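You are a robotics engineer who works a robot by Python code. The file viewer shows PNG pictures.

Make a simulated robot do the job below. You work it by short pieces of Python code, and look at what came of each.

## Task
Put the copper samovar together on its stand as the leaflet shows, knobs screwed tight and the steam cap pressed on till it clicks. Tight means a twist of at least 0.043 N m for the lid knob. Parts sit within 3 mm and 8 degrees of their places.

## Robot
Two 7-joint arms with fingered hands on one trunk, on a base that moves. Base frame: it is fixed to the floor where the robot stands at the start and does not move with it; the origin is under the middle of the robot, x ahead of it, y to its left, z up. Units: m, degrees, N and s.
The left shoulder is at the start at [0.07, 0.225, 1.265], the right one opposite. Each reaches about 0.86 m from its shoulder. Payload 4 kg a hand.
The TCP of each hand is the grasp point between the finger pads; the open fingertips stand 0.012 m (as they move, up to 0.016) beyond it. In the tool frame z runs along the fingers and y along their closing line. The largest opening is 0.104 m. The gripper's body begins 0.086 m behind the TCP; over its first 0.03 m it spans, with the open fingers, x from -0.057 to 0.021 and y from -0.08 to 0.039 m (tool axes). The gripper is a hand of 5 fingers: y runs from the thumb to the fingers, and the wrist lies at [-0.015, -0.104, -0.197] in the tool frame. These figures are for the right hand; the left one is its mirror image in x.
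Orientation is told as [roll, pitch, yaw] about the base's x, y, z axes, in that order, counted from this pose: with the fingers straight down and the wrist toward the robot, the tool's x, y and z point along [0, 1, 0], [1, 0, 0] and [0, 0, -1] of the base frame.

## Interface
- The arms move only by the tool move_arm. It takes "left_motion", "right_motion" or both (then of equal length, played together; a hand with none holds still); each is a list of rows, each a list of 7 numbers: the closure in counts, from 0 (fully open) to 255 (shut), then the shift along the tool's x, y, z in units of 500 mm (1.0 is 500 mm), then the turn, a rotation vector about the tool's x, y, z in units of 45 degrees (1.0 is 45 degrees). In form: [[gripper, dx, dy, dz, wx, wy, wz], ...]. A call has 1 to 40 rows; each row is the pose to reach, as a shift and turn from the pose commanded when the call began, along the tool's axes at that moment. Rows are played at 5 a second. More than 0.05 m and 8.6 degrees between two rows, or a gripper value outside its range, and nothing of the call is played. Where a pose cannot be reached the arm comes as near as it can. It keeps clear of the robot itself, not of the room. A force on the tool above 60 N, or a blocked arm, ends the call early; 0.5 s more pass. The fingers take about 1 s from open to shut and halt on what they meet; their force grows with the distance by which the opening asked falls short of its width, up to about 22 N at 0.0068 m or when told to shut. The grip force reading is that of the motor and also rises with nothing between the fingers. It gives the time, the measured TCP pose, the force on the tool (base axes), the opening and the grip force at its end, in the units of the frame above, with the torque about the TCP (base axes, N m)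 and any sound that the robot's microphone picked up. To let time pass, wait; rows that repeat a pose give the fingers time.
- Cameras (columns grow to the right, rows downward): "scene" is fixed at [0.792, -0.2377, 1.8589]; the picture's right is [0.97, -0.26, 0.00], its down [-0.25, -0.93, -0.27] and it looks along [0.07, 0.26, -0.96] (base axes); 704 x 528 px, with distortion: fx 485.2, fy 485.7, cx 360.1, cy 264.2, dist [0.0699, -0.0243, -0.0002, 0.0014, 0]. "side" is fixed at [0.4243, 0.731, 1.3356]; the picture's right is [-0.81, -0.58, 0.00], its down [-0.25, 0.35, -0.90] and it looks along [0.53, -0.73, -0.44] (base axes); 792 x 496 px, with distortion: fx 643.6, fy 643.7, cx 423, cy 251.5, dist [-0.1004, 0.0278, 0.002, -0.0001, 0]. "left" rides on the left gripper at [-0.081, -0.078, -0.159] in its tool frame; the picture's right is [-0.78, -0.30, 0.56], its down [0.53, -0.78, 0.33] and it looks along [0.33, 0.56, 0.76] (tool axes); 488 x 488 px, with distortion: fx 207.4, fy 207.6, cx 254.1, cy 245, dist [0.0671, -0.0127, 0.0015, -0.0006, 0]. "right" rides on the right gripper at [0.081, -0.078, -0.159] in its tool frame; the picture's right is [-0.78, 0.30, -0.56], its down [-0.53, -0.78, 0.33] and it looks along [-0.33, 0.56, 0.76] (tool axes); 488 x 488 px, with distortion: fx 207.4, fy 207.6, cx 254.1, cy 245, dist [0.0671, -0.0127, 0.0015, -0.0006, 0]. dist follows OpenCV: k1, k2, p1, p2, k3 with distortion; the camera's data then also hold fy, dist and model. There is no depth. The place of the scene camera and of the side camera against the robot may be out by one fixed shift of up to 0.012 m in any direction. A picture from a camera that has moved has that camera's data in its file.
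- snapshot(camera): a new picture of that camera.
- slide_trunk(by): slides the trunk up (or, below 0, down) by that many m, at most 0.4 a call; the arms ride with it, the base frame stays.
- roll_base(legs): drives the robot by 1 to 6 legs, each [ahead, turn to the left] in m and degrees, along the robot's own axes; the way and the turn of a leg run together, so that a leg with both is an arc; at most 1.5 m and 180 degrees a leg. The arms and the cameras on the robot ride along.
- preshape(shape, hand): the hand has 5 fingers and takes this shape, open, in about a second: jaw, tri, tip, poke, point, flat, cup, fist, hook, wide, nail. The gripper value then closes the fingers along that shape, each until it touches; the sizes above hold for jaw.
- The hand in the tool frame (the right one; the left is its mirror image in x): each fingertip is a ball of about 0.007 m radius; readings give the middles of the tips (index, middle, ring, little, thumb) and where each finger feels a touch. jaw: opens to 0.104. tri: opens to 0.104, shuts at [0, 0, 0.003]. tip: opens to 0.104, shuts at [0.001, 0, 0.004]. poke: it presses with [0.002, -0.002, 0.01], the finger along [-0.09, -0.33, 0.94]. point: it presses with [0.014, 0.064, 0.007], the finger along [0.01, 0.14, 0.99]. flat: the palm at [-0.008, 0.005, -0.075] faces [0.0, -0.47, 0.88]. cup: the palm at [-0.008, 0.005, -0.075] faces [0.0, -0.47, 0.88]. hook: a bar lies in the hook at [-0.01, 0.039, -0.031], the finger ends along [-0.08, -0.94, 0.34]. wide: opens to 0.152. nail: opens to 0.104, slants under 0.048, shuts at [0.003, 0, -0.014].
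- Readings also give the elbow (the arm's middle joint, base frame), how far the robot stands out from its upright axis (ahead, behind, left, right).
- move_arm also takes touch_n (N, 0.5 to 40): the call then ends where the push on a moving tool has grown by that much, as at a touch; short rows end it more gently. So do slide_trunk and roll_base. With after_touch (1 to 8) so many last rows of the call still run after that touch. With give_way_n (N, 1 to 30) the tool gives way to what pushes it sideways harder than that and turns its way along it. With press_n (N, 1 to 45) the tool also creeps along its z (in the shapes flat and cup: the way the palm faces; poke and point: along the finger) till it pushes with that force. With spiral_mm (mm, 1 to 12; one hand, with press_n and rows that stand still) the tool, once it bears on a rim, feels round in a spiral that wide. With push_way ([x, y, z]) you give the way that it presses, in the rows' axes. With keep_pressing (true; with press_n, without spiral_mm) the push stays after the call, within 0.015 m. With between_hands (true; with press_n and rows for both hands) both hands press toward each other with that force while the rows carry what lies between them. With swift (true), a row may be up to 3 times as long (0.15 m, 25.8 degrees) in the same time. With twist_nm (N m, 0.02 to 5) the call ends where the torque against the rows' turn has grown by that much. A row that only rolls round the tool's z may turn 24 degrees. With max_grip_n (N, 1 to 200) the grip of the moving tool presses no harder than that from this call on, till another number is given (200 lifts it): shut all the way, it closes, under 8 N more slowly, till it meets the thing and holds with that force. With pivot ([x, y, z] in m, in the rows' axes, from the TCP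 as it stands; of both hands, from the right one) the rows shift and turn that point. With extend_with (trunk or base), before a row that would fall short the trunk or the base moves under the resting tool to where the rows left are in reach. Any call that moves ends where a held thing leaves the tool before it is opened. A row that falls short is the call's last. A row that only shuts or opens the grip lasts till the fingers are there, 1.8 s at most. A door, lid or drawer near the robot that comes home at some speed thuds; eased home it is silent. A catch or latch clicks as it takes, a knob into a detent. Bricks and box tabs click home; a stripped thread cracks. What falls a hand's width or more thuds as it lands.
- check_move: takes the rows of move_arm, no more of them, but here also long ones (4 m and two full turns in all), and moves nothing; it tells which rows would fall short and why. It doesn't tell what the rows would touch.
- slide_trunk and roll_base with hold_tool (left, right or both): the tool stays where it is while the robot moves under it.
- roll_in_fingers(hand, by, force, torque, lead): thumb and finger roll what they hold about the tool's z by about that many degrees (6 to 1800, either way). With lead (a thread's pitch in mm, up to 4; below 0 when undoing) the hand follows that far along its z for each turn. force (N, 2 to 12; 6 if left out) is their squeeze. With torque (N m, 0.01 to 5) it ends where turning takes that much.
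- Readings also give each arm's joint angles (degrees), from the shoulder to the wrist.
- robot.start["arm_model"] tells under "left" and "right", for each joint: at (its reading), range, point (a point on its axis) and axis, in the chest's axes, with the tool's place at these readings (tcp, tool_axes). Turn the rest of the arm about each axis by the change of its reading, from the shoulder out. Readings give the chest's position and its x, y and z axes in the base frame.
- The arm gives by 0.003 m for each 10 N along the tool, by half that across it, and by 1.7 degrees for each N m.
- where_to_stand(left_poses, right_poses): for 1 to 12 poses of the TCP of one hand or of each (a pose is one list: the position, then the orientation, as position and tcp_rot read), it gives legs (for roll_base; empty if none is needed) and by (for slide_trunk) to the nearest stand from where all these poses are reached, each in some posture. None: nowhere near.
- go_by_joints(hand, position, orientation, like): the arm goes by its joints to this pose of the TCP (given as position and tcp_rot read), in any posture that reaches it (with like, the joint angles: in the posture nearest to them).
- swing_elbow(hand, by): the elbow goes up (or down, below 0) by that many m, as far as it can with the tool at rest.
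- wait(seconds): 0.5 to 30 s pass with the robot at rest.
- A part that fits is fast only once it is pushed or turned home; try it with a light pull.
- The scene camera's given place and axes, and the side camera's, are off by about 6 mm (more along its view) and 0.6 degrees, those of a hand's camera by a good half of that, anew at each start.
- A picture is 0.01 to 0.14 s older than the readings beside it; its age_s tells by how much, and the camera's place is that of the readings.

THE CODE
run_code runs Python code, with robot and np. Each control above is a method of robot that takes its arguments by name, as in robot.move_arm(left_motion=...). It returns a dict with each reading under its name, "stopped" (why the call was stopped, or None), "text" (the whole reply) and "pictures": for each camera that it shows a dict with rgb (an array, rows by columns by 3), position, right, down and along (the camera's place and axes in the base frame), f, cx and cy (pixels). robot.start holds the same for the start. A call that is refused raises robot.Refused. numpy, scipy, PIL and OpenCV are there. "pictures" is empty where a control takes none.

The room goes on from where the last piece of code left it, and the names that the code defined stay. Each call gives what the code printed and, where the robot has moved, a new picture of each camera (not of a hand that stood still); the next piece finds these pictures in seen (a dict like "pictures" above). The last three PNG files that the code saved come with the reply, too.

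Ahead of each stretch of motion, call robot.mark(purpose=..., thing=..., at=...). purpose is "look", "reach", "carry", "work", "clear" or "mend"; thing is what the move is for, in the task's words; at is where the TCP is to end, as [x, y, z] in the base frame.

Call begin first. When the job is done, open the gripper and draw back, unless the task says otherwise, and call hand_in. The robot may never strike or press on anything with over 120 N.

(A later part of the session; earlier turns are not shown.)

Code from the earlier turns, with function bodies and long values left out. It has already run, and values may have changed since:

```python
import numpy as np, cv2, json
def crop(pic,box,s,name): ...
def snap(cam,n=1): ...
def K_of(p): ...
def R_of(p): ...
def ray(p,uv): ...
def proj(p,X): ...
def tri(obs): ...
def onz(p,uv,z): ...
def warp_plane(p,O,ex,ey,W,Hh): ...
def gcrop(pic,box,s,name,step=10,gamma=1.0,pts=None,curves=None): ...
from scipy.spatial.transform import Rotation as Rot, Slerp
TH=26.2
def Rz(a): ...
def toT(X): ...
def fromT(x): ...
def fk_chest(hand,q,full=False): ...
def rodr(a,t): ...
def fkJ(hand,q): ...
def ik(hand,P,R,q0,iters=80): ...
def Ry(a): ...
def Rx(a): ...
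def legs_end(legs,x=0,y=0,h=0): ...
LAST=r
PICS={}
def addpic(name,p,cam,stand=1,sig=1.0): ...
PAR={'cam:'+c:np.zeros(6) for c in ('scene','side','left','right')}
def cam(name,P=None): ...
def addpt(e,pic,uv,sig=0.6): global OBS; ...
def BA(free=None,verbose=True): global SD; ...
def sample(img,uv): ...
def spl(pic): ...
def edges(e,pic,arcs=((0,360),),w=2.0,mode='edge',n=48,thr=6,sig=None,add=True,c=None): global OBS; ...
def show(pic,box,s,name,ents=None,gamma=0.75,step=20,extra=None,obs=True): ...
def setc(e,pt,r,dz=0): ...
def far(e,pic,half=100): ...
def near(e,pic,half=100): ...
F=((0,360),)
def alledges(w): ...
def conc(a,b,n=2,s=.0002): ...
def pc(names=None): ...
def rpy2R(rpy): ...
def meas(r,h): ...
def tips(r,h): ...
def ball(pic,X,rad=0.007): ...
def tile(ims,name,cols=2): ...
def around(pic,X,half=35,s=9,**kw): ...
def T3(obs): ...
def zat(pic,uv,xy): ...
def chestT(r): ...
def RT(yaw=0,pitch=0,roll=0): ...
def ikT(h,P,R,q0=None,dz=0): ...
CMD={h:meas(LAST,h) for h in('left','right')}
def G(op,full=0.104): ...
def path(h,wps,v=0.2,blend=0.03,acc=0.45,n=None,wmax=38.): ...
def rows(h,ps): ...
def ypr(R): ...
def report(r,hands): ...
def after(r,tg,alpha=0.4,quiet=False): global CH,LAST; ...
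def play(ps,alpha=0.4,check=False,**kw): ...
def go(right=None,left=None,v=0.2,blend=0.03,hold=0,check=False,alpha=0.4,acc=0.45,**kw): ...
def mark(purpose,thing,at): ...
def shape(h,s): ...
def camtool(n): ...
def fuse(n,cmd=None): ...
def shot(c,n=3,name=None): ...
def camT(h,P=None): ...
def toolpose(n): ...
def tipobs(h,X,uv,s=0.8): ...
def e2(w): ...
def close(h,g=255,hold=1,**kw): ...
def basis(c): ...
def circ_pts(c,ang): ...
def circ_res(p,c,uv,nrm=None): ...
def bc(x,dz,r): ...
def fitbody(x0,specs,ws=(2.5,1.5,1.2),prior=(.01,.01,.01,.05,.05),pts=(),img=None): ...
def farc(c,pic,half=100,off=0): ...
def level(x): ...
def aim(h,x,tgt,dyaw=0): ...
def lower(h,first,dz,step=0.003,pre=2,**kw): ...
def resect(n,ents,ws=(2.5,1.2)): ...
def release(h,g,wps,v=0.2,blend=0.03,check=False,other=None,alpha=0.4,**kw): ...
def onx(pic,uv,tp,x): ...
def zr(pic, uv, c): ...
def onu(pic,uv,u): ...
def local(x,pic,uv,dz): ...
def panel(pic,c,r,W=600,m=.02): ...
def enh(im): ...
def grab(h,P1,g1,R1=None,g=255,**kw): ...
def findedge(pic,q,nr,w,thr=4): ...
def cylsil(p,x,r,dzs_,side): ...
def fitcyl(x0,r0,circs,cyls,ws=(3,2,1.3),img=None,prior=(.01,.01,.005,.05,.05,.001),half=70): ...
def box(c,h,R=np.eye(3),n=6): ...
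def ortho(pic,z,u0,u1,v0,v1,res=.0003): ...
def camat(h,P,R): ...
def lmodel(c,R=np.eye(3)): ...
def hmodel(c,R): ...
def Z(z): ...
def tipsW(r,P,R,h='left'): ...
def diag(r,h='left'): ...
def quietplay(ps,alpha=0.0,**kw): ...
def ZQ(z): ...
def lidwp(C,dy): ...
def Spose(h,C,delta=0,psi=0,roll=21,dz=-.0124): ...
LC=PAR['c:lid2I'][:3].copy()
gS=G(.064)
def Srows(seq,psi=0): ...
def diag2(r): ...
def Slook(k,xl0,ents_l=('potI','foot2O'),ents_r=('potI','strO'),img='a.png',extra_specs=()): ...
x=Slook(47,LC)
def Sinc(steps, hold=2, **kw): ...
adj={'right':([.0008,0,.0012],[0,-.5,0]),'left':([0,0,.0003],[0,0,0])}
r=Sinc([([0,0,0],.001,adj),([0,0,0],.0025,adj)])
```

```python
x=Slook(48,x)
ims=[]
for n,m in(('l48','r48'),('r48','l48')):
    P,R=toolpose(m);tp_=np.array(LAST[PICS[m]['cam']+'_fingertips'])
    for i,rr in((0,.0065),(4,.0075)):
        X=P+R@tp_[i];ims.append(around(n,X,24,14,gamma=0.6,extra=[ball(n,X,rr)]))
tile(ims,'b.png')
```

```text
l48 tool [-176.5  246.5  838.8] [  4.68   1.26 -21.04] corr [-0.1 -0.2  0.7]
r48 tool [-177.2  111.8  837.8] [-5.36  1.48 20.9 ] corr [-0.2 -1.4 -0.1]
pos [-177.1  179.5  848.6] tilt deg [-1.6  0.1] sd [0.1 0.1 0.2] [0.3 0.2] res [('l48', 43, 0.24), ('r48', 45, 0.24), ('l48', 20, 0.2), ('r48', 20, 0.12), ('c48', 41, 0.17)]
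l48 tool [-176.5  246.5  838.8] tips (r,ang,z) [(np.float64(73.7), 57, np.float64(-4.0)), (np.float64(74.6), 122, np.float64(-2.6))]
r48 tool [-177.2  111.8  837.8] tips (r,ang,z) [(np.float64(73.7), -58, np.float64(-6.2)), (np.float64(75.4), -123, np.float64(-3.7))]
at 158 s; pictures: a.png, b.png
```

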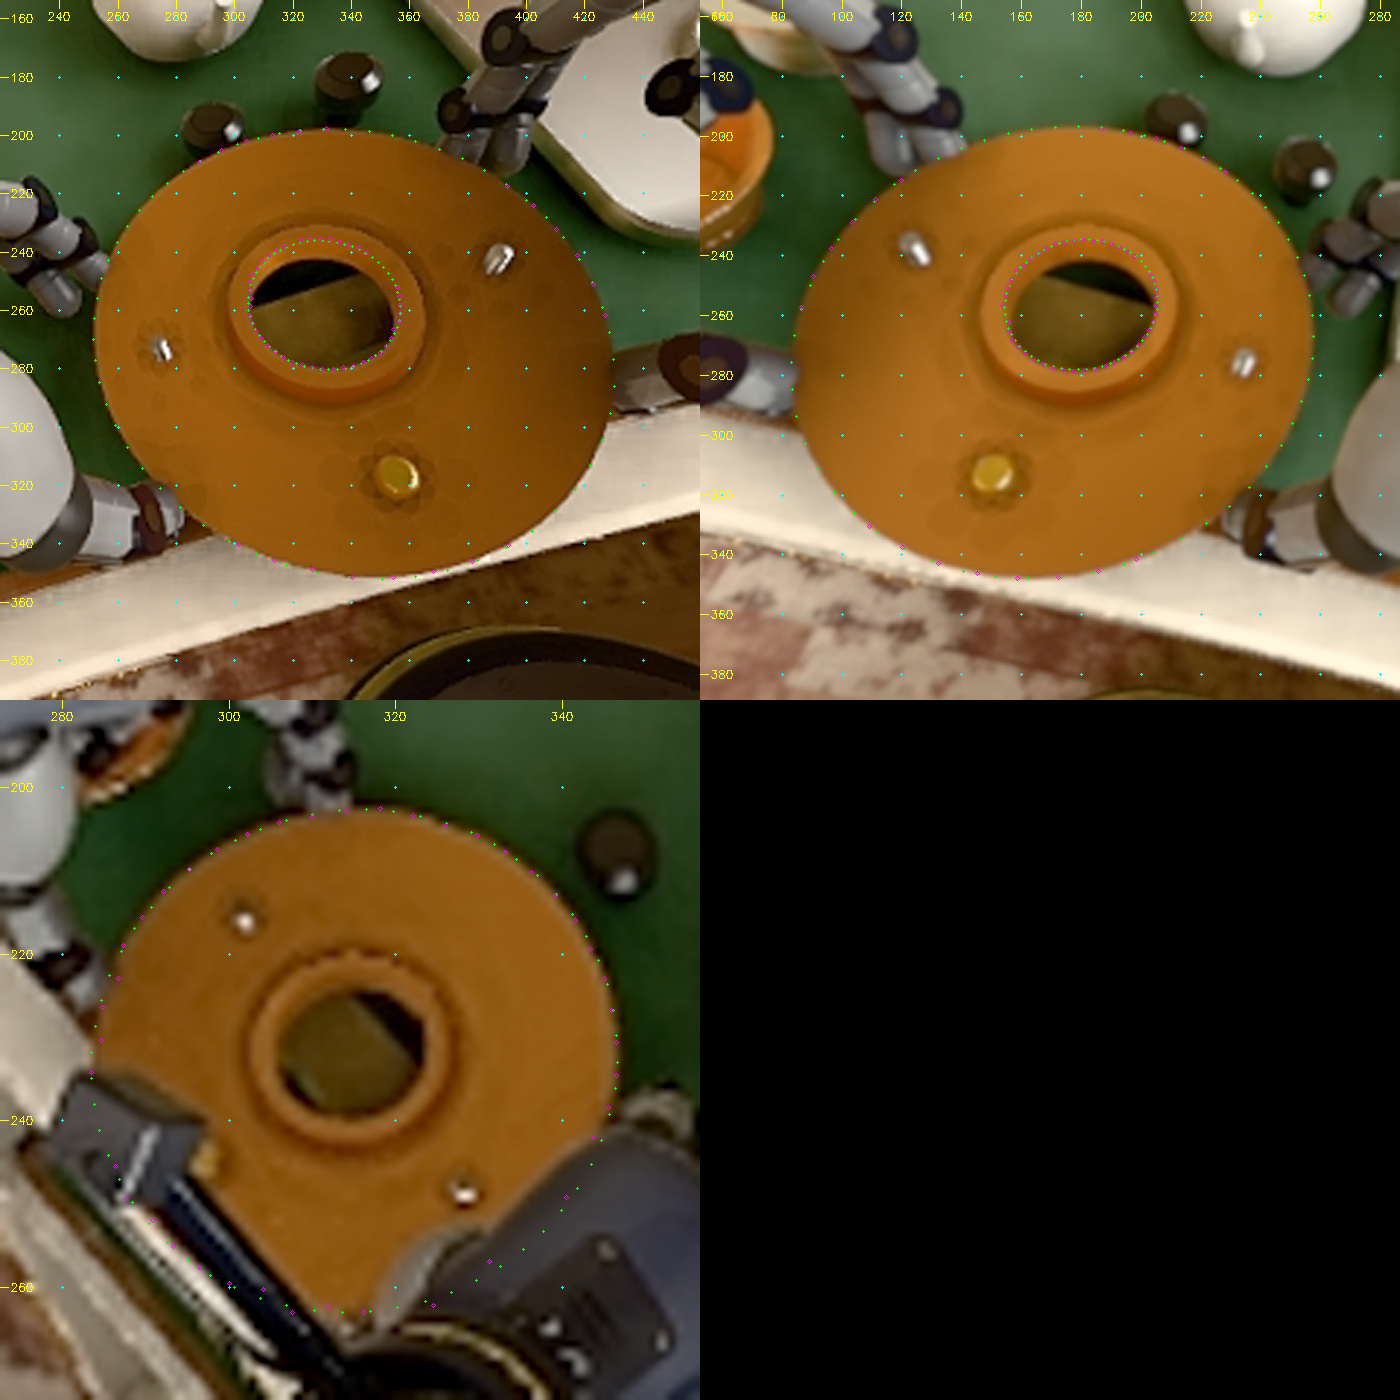

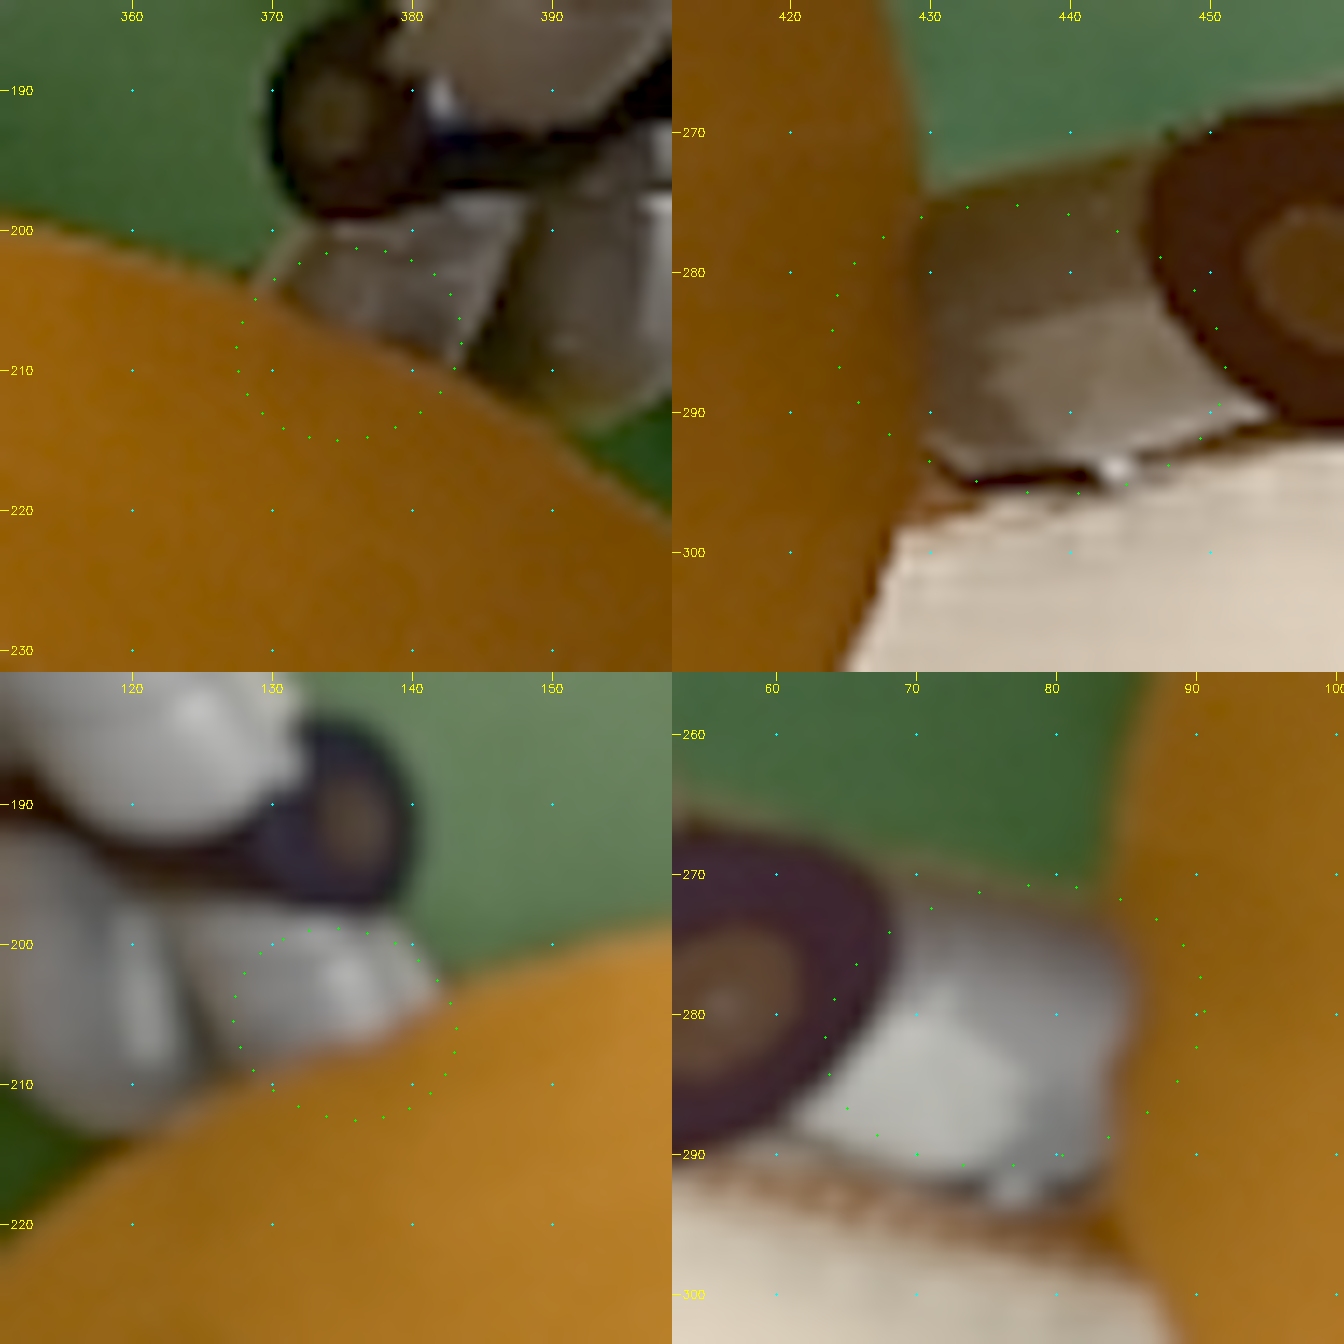

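```python
mark('carry','lid',Spose('right',[-.002,-.008,.9958])[0])
r=Sinc([([0,0,0],.0016),([0,0,.002],.0018),([0,0,.007],.0018),([0,0,.013],.0018),([0,0,.015],.0018)])
x=Slook(49,x+[0,0,.015,0,0])
```

```text
left P [-176.2  246.6  854.2] meanF [ 0.4   3.83 -0.92] tips [[-8.0, 34.7, 4.0], [2.3, -33.6, 2.9]] d(world) [[1.7, 0.2, 10.9], None, None, None, [4.2, -5.7, 1.3]] g 1.8
right P [-177.4  114.   853.5] meanF [-0.43 -3.9  -0.82] tips [[8.2, 34.1, 4.5], [-2.8, -33.6, 2.9]] d(world) [[1.1, -0.3, 12.3], None, None, None, [3.0, 4.3, 0.2]] g 2.2
l49 tool [-177.1  245.7  853.1] [  4.76   1.21 -20.94] corr [ 0.3 -0.4  0.2]
r49 tool [-176.8  112.7  852.7] [-5.35  1.5  20.8 ] corr [ 1.  -0.8 -0.5]
pos [-175.4  179.5  865. ] tilt deg [ 1.5 -0.6] sd [0.2 0.1 0.4] [0.8 0.5] res [('l49', 41, 0.25), ('r49', 37, 0.26), ('l49', 8, 0.47), ('r49', 3, 0.39), ('c49', 30, 0.41)]
l49 tool [-177.1  245.7  853.1] tips (r,ang,z) [(np.float64(69.0), 61, np.float64(-5.1)), (np.float64(73.3), 119, np.float64(-8.2))]
r49 tool [-176.8  112.7  852.7] tips (r,ang,z) [(np.float64(69.6), -61, np.float64(-4.9)), (np.float64(74.0), -118, np.float64(-7.3))]
at 160 s; pictures: scene, right, left, side, a.png
```

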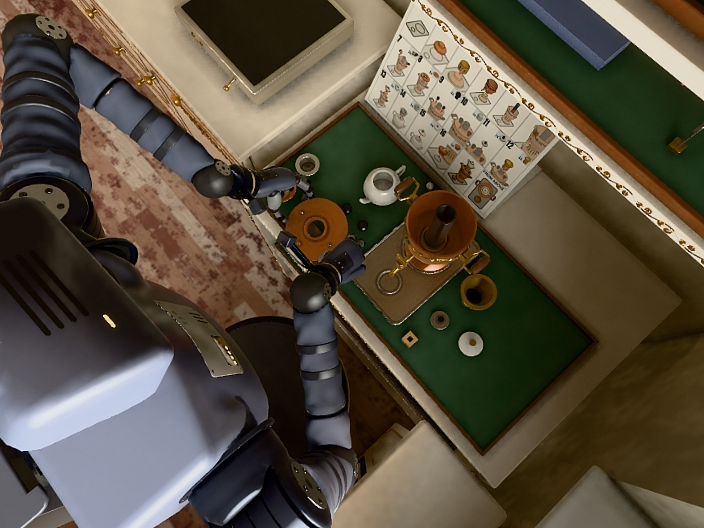

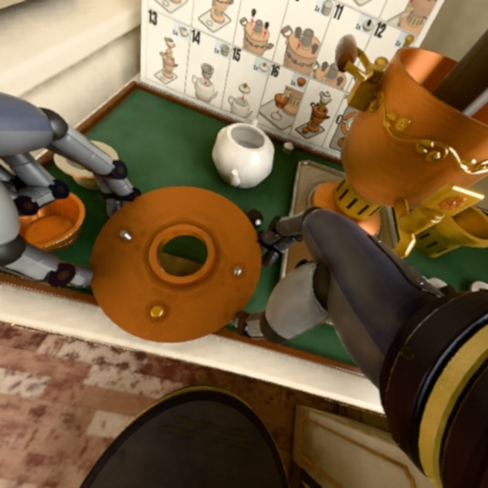

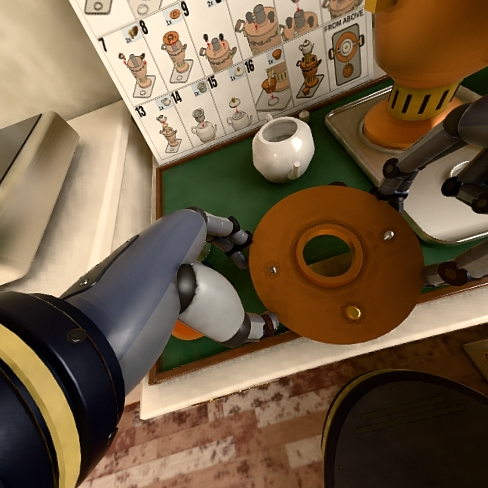

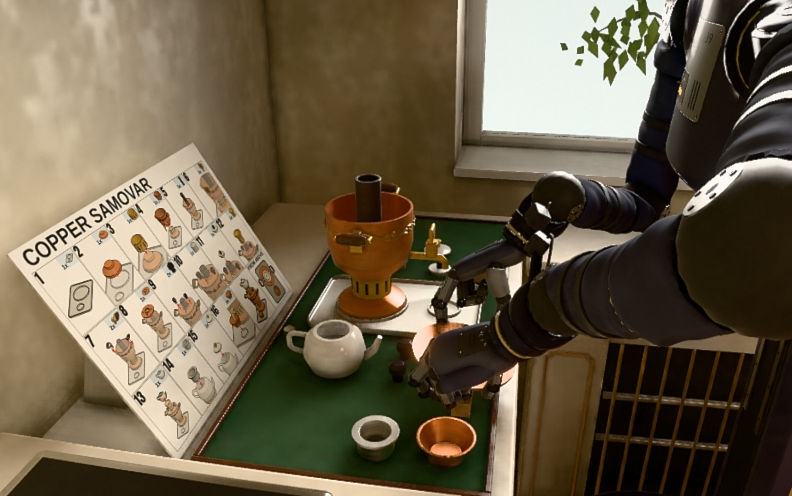

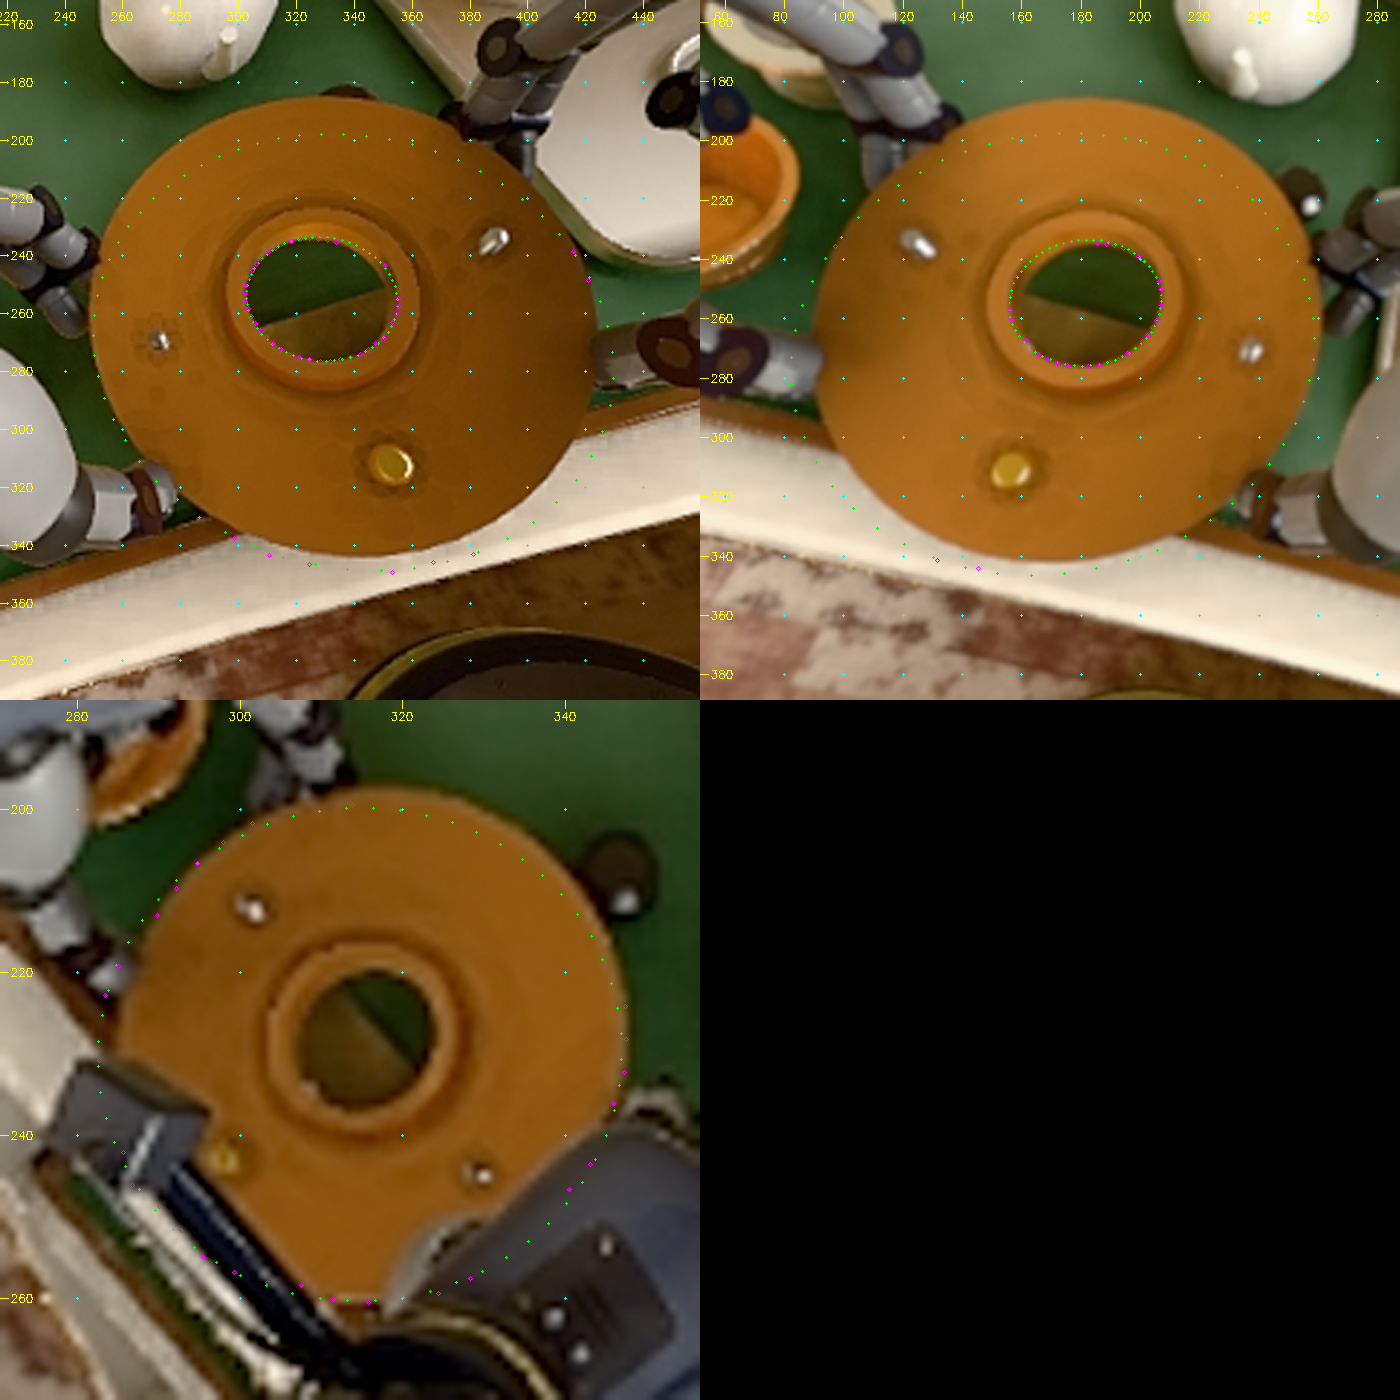

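```python
def Sfit(k,xl0,img='a.png',ws=(4,3,2,1.5,1.2),extra_specs=(),scene=True):
    l,r_=f'l{k}',f'r{k}'
    sp=[(0,.0205,l,F),(0,.0205,r_,F),(-.0081,.0703,l,((-35,35),(145,215),(260,280),(80,100))),(-.0081,.0703,r_,((-35,35),(145,215),(80,100),(260,280)))]+([(-.0081,.0703,f'c{k}',((-30,50),))] if scene else [])+list(extra_specs)
    x=fitbody(xl0,sp,ws=ws,prior=(.01,.01,.01,.1,.1),img=img)
    for n in(l,r_):
        P,R=toolpose(n);h=PICS[n]['cam'];tp_=np.array(PICS[n]['read'][h+'_fingertips']);c=bc(x,-.0081,0);B=basis(c)
        rel=[B@(P+R@t-c[:3]) for t in tp_[[0,4]]]
        print(n,'tool',(P*1e3).round(1),'tips (r,ang,z)',[(float(round(np.hypot(*q[:2])*1e3,1)),round(np.degrees(np.arctan2(q[1],q[0]))),float(round(q[2]*1e3,1))) for q in rel])
    return x
x=Sfit(49,np.array([-.174,.1795,.866,-.17,0]))
```

```text
pos [-174.9  179.4  867.4] tilt deg [-11.5   0.6] sd [0.1 0.1 0.2] [0.3 0.3] res [('l49', 48, 0.43), ('r49', 47, 0.33), ('l49', 26, 0.3), ('r49', 26, 0.15), ('c49', 11, 0.06)]
l49 tool [-177.1  245.7  853.1] tips (r,ang,z) [(67.2, 64, -13.3), (75.3, 121, -0.9)]
r49 tool [-176.8  112.7  852.7] tips (r,ang,z) [(67.0, -65, -15.5), (75.5, -121, -2.7)]
at 160 s; pictures: a.png
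```

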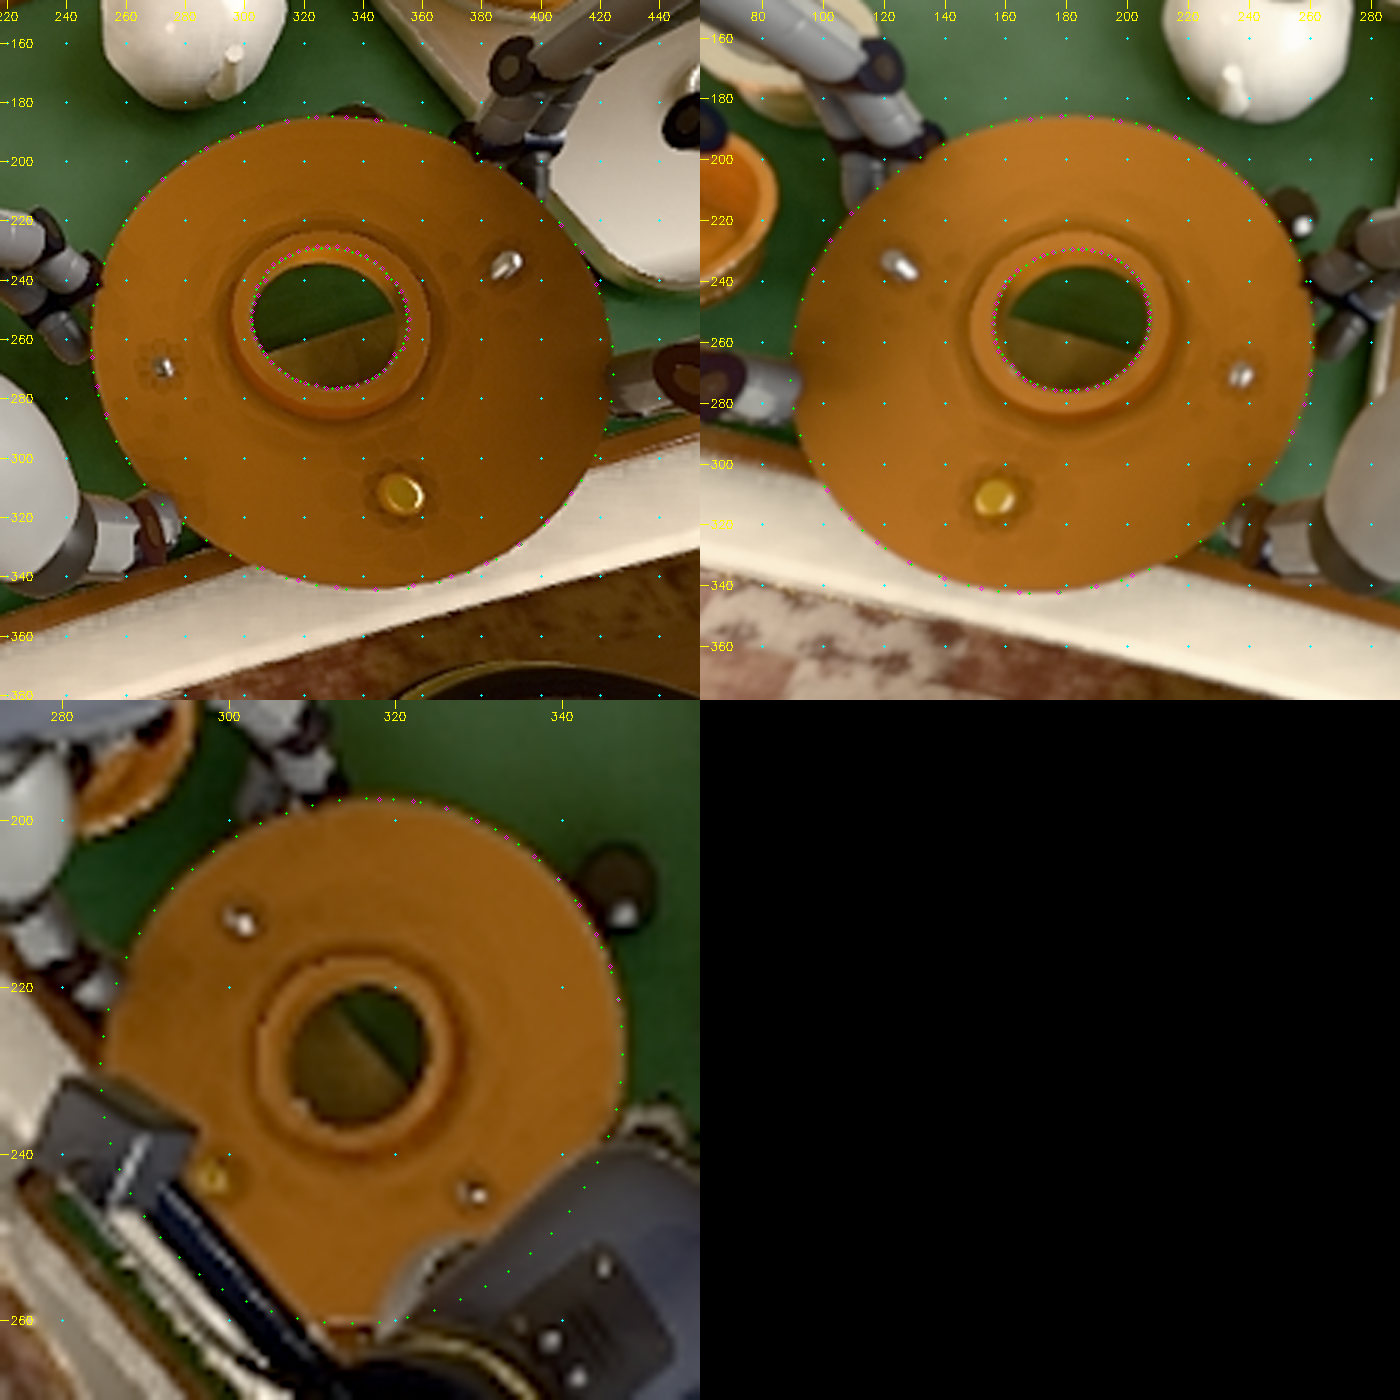

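```python
mark('mend','lid',CMD['right'][0]-[0,0,.021])
r=Sinc([([0,0,-.004],0),([0,0,-.011],0),([0,0,-.0155],0),([0,0,-.018],-.0015),([0,0,-.020],-.003),([0,0,-.0215],-.004)],hold=1)
def Sshots(k,ents_l=('potI','foot2O'),ents_r=('potI','strO')):
    l,r_=f'l{k}',f'r{k}'
    shot('left',3,l);shot('right',3,r_);shot('side',3,f's{k}');shot('scene',3,f'c{k}')
    if ents_l: resect(l,list(ents_l))
    if ents_r: resect(r_,list(ents_r))
Sshots(50)
x=Sfit(50,np.array([-.1765,.1795,.8485,-.02,0]))
```

```text
left P [-176.7  250.   830.6] meanF None tips [[-8.8, 38.5, 4.3], [-0.4, -39.9, 3.2]] d(world) [[-1.3, -3.0, 8.1], None, None, None, None] g 0.1
right P [-176.   111.2  831.6] meanF None tips [[8.3, 40.2, 3.5], [-0.2, -40.5, 3.3]] d(world) [] g 0.1
l50 tool [-177.2  248.7  831.2] [  4.57   1.25 -21.07] corr [0.4 0.2 1.1]
r50 tool [-176.6  110.9  831.3] [-5.38  1.49 20.92] corr [ 0.  -0.8 -0.4]
pos [-173.3  180.5  848.2] tilt deg [-0.3  0.3] sd [0.1 0.1 0.2] [0.2 0.2] res [('l50', 42, 0.29), ('r50', 35, 0.21), ('l50', 26, 0.14), ('r50', 26, 0.17), ('c50', 11, 0.11)]
l50 tool [-177.2  248.7  831.2] tips (r,ang,z) [(70.9, 60, -10.5), (77.1, 125, -10.4)]
r50 tool [-176.6  110.9  831.3] tips (r,ang,z) [(74.5, -60, -10.6), (78.1, -124, -10.9)]
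at 162 s; pictures: scene, right, left, side, a.png
```

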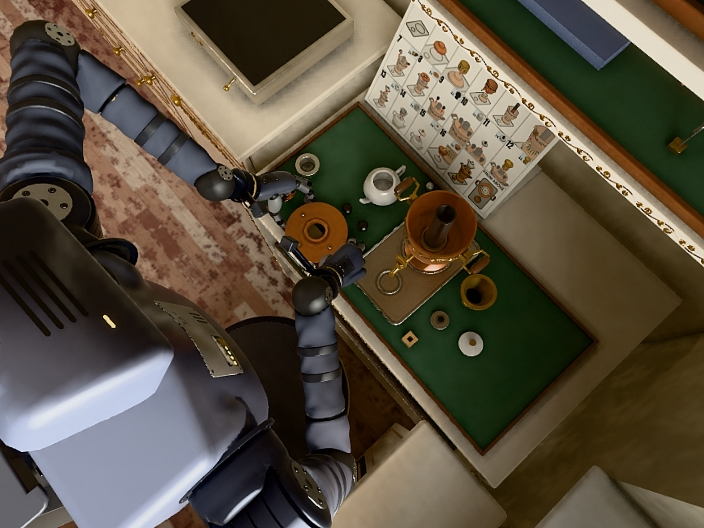

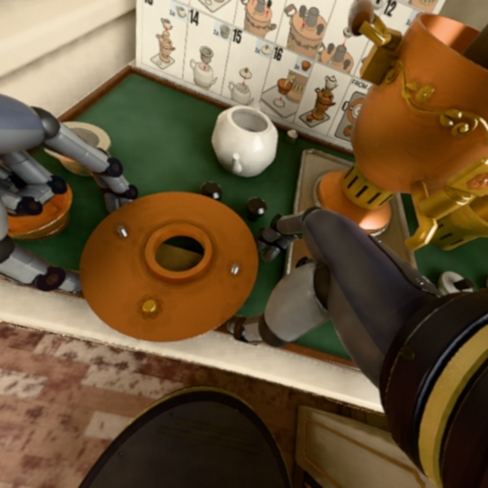

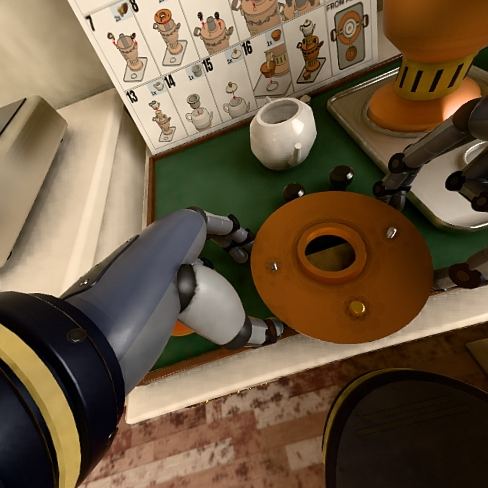

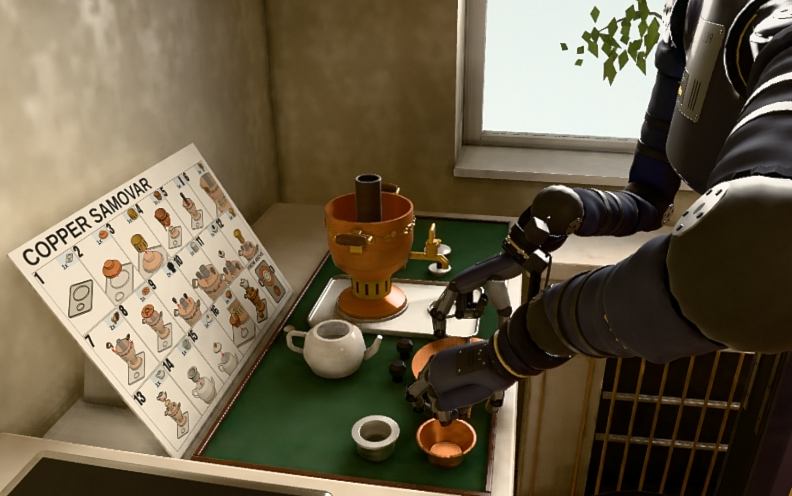

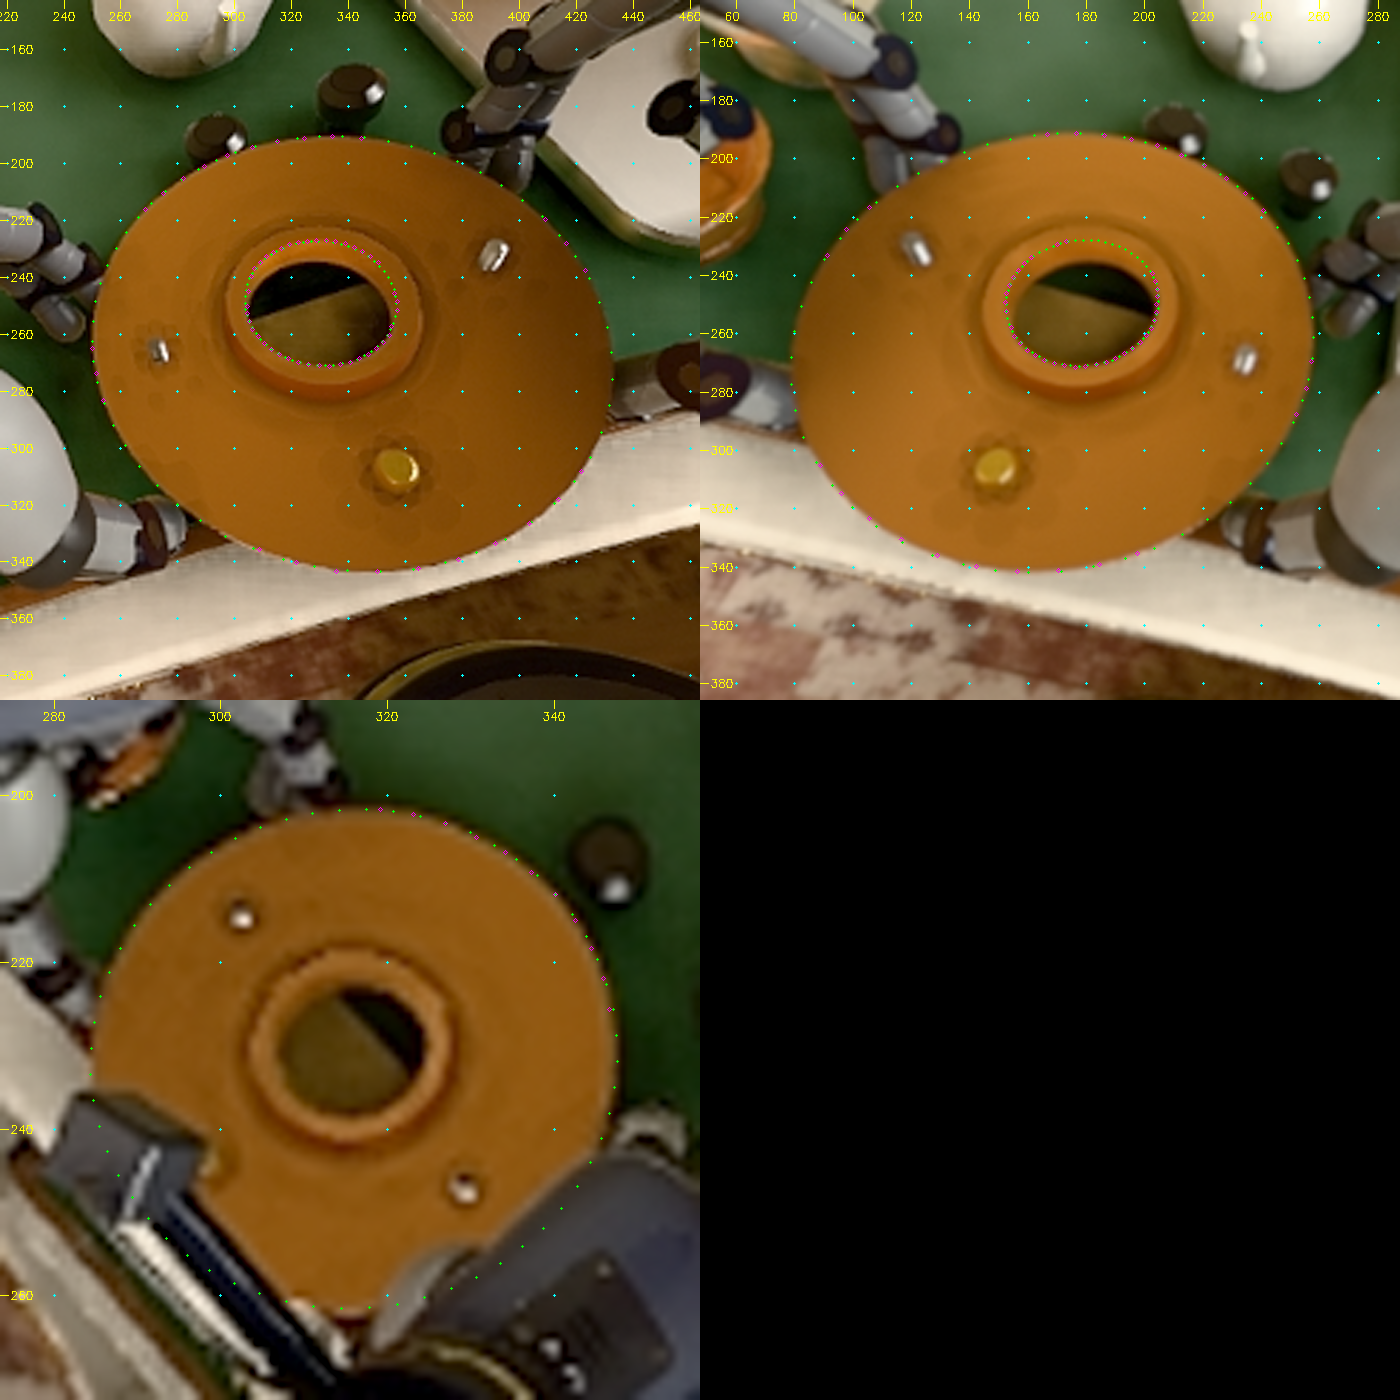

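```python
def ADJ(f): return {'left':(np.array([.0034,-.0033,0])*f,[0,0,.8*f]),'right':(np.array([.0030,.0058,0])*f,[0,0,1.0*f])}
mark('carry','lid',Spose('right',[-.002,-.008,.9958])[0])
r=Sinc([([0,0,0],0,ADJ(.6)),([0,0,0],0,ADJ(1)),([0,0,.002],0,ADJ(1)),([0,0,.007],0,ADJ(1)),([0,0,.013],0,ADJ(1)),([0,0,.016],0,ADJ(1))])
Sshots(51)
x=Sfit(51,np.array([-.1735,.1805,.864,0,0]),ws=(6,4,3,2,1.5,1.2))
```

```text
left P [-174.   248.1  847. ] meanF [-0.22  1.56 -0.77] tips [[-8.8, 38.5, 4.3], [-0.4, -39.9, 3.2]] d(world) [[-1.3, -1.5, 7.2], None, None, None, [2.3, -3.8, 8.3]] g 0.0
right P [-173.9  116.1  847. ] meanF [-0.29 -1.47 -0.44] tips [[9.7, 38.7, 3.6], [-0.2, -40.5, 3.3]] d(world) [[0.1, 1.1, 6.7], None, None, None, [4.0, 3.1, 7.5]] g 0.1
l51 tool [-174.1  245.8  847.8] [  5.39   1.27 -21.08] corr [ 0.6 -0.5  1.1]
r51 tool [-173.7  115.7  846.2] [-4.2   1.61 20.85] corr [ 0.1 -0.1 -0.4]
pos [-173.4  181.1  863. ] tilt deg [-1.1 -0.5] sd [0.1 0.1 0.2] [0.2 0.2] res [('l51', 48, 0.35), ('r51', 45, 0.23), ('l51', 26, 0.15), ('r51', 26, 0.13), ('c51', 11, 0.09)]
l51 tool [-174.1  245.8  847.8] tips (r,ang,z) [(69.8, 57, -10.0), (71.9, 124, -8.8)]
r51 tool [-173.7  115.7  846.2] tips (r,ang,z) [(69.7, -56, -10.1), (74.0, -124, -9.5)]
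at 164 s; pictures: scene, right, left, side, a.png
```

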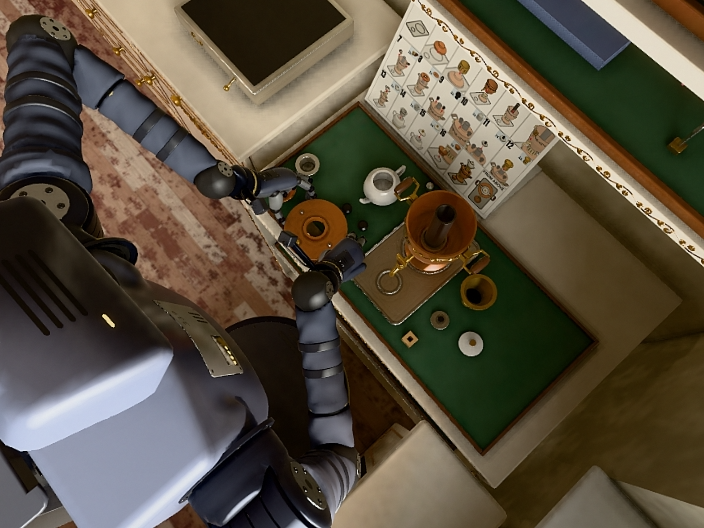

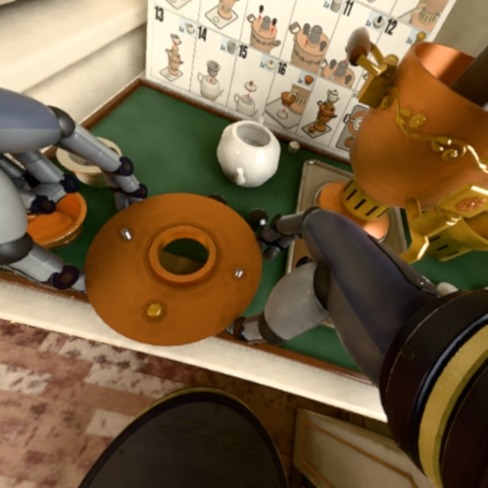

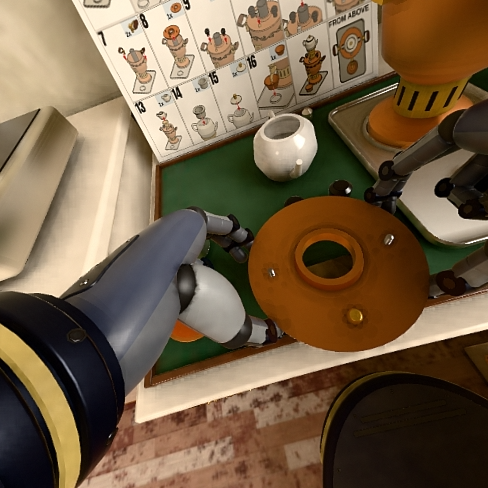

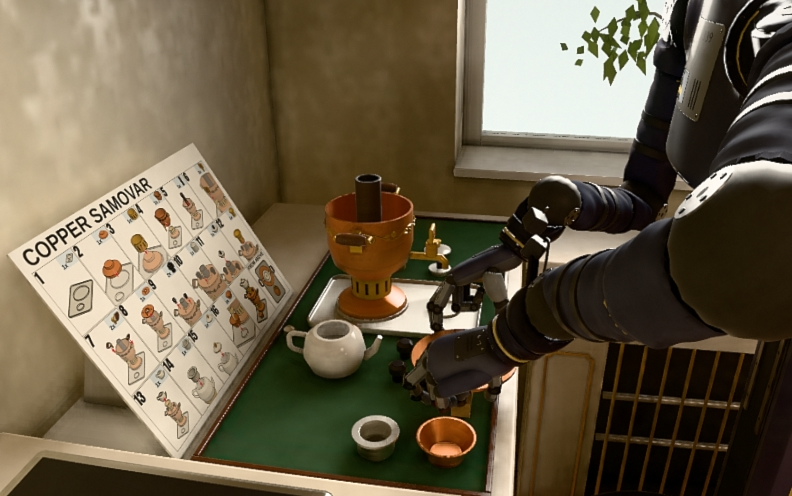

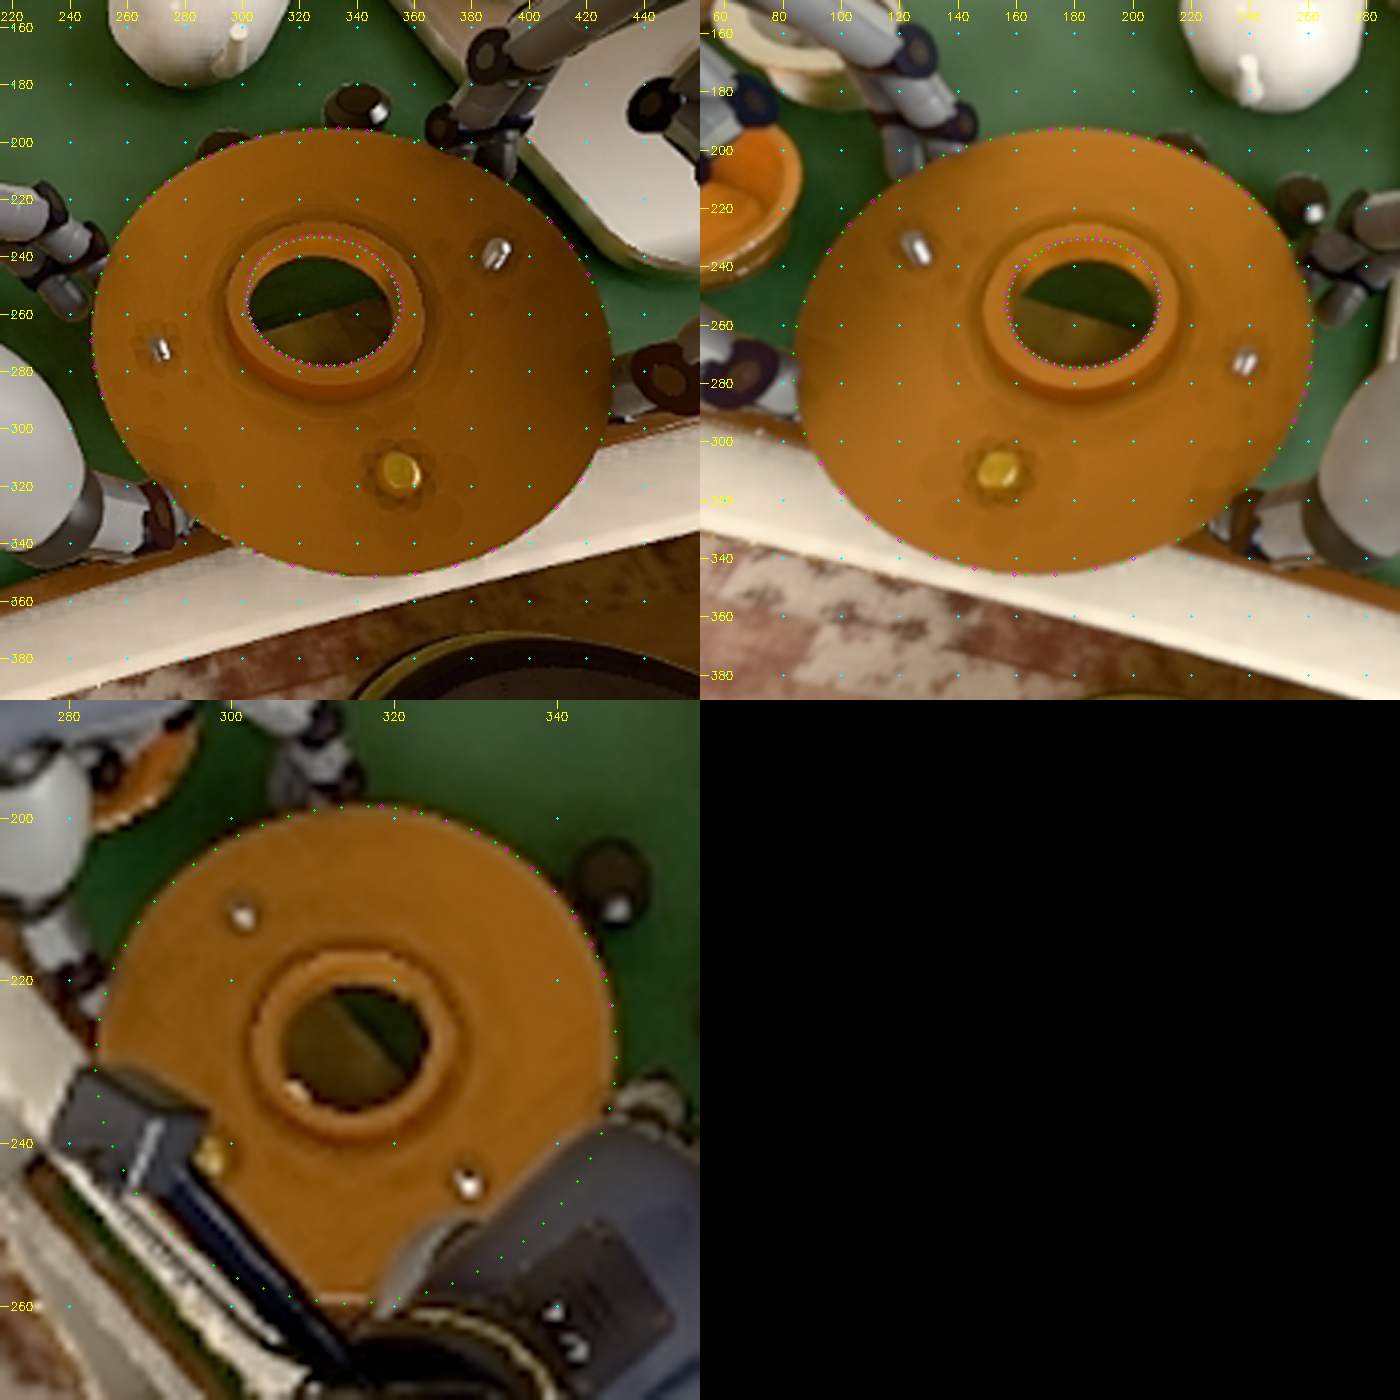

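```python
xlid=x.copy()
xp=fitbody([.0005,-.008,1.029],[(0,.0195,'s50',F),(0,.0195,'c50',F),(0,.0195,'l26',((-130,-20),)),(0,.0160,'s50',F),(0,.0160,'c50',F),(0,.0160,'l26',((-130,-20),))],ws=(2,1.5,1.2),prior=(.01,.01,.01,.01,.01),img='a.png')
CMD['left']=(CMD['left'][0],RT(5.45,1.3,-21.03));CMD['right']=(CMD['right'][0],RT(-4.32,1.5,20.9))
def Scarry(Cs,C0,v=0.12,blend=0.04,acc=0.2,sq=0,hold=0,check=False,**kw):
    P,R=CMD['right'];p=path('right',[(P+np.array(C)-C0,) for C in Cs],v,blend,acc);d=[q[0]-P for q in p];d+=[d[-1]]*hold
    ps={h:[(CMD[h][0]+e+[0,-s*sq*min(1,(k+1)/2),0],CMD[h][1],gS) for k,e in enumerate(d)] for h,s in(('left',1),('right',-1))}
    if check: return play(ps,check=True)
    r=quietplay(ps,**kw);diag2(r);return r
Cs=[[-.168,.181,.93],[-.125,.168,1.03],[-.075,.105,1.082],[-.012,.008,1.082],[0,-.008,1.07],[0,-.008,1.052]]
Scarry(Cs,xlid[:3],sq=.001,check=True)
```

```text
pos [  -1.3   -8.1 1029.7] tilt deg [0.1 0.3] sd [0.1 0.1 0.2] [0.5 0.6] res [('s50', 48, 0.42), ('c50', 46, 0.3), ('l26', 14, 0.23), ('s50', 48, 0.17), ('c50', 46, 0.18), ('l26', 15, 0.3)]
every row is in reach
left fingertips at the last pose, as now bent (base frame): [[1.04, 0.102, 1.036], [1.031, 0.116, 1.03], [0.974, 0.124, 1.08], [0.966, 0.134, 1.082], [0.969, 0.068, 1.035]]
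right fingertips at the last pose, as now bent (base frame): [[1.091, 0.0, 1.034], [1.097, -0.016, 1.028], [1.069, -0.066, 1.078], [1.073, -0.079, 1.081], [1.021, -0.038, 1.034]]
at 164 s; pictures: scene, side, a.png
```

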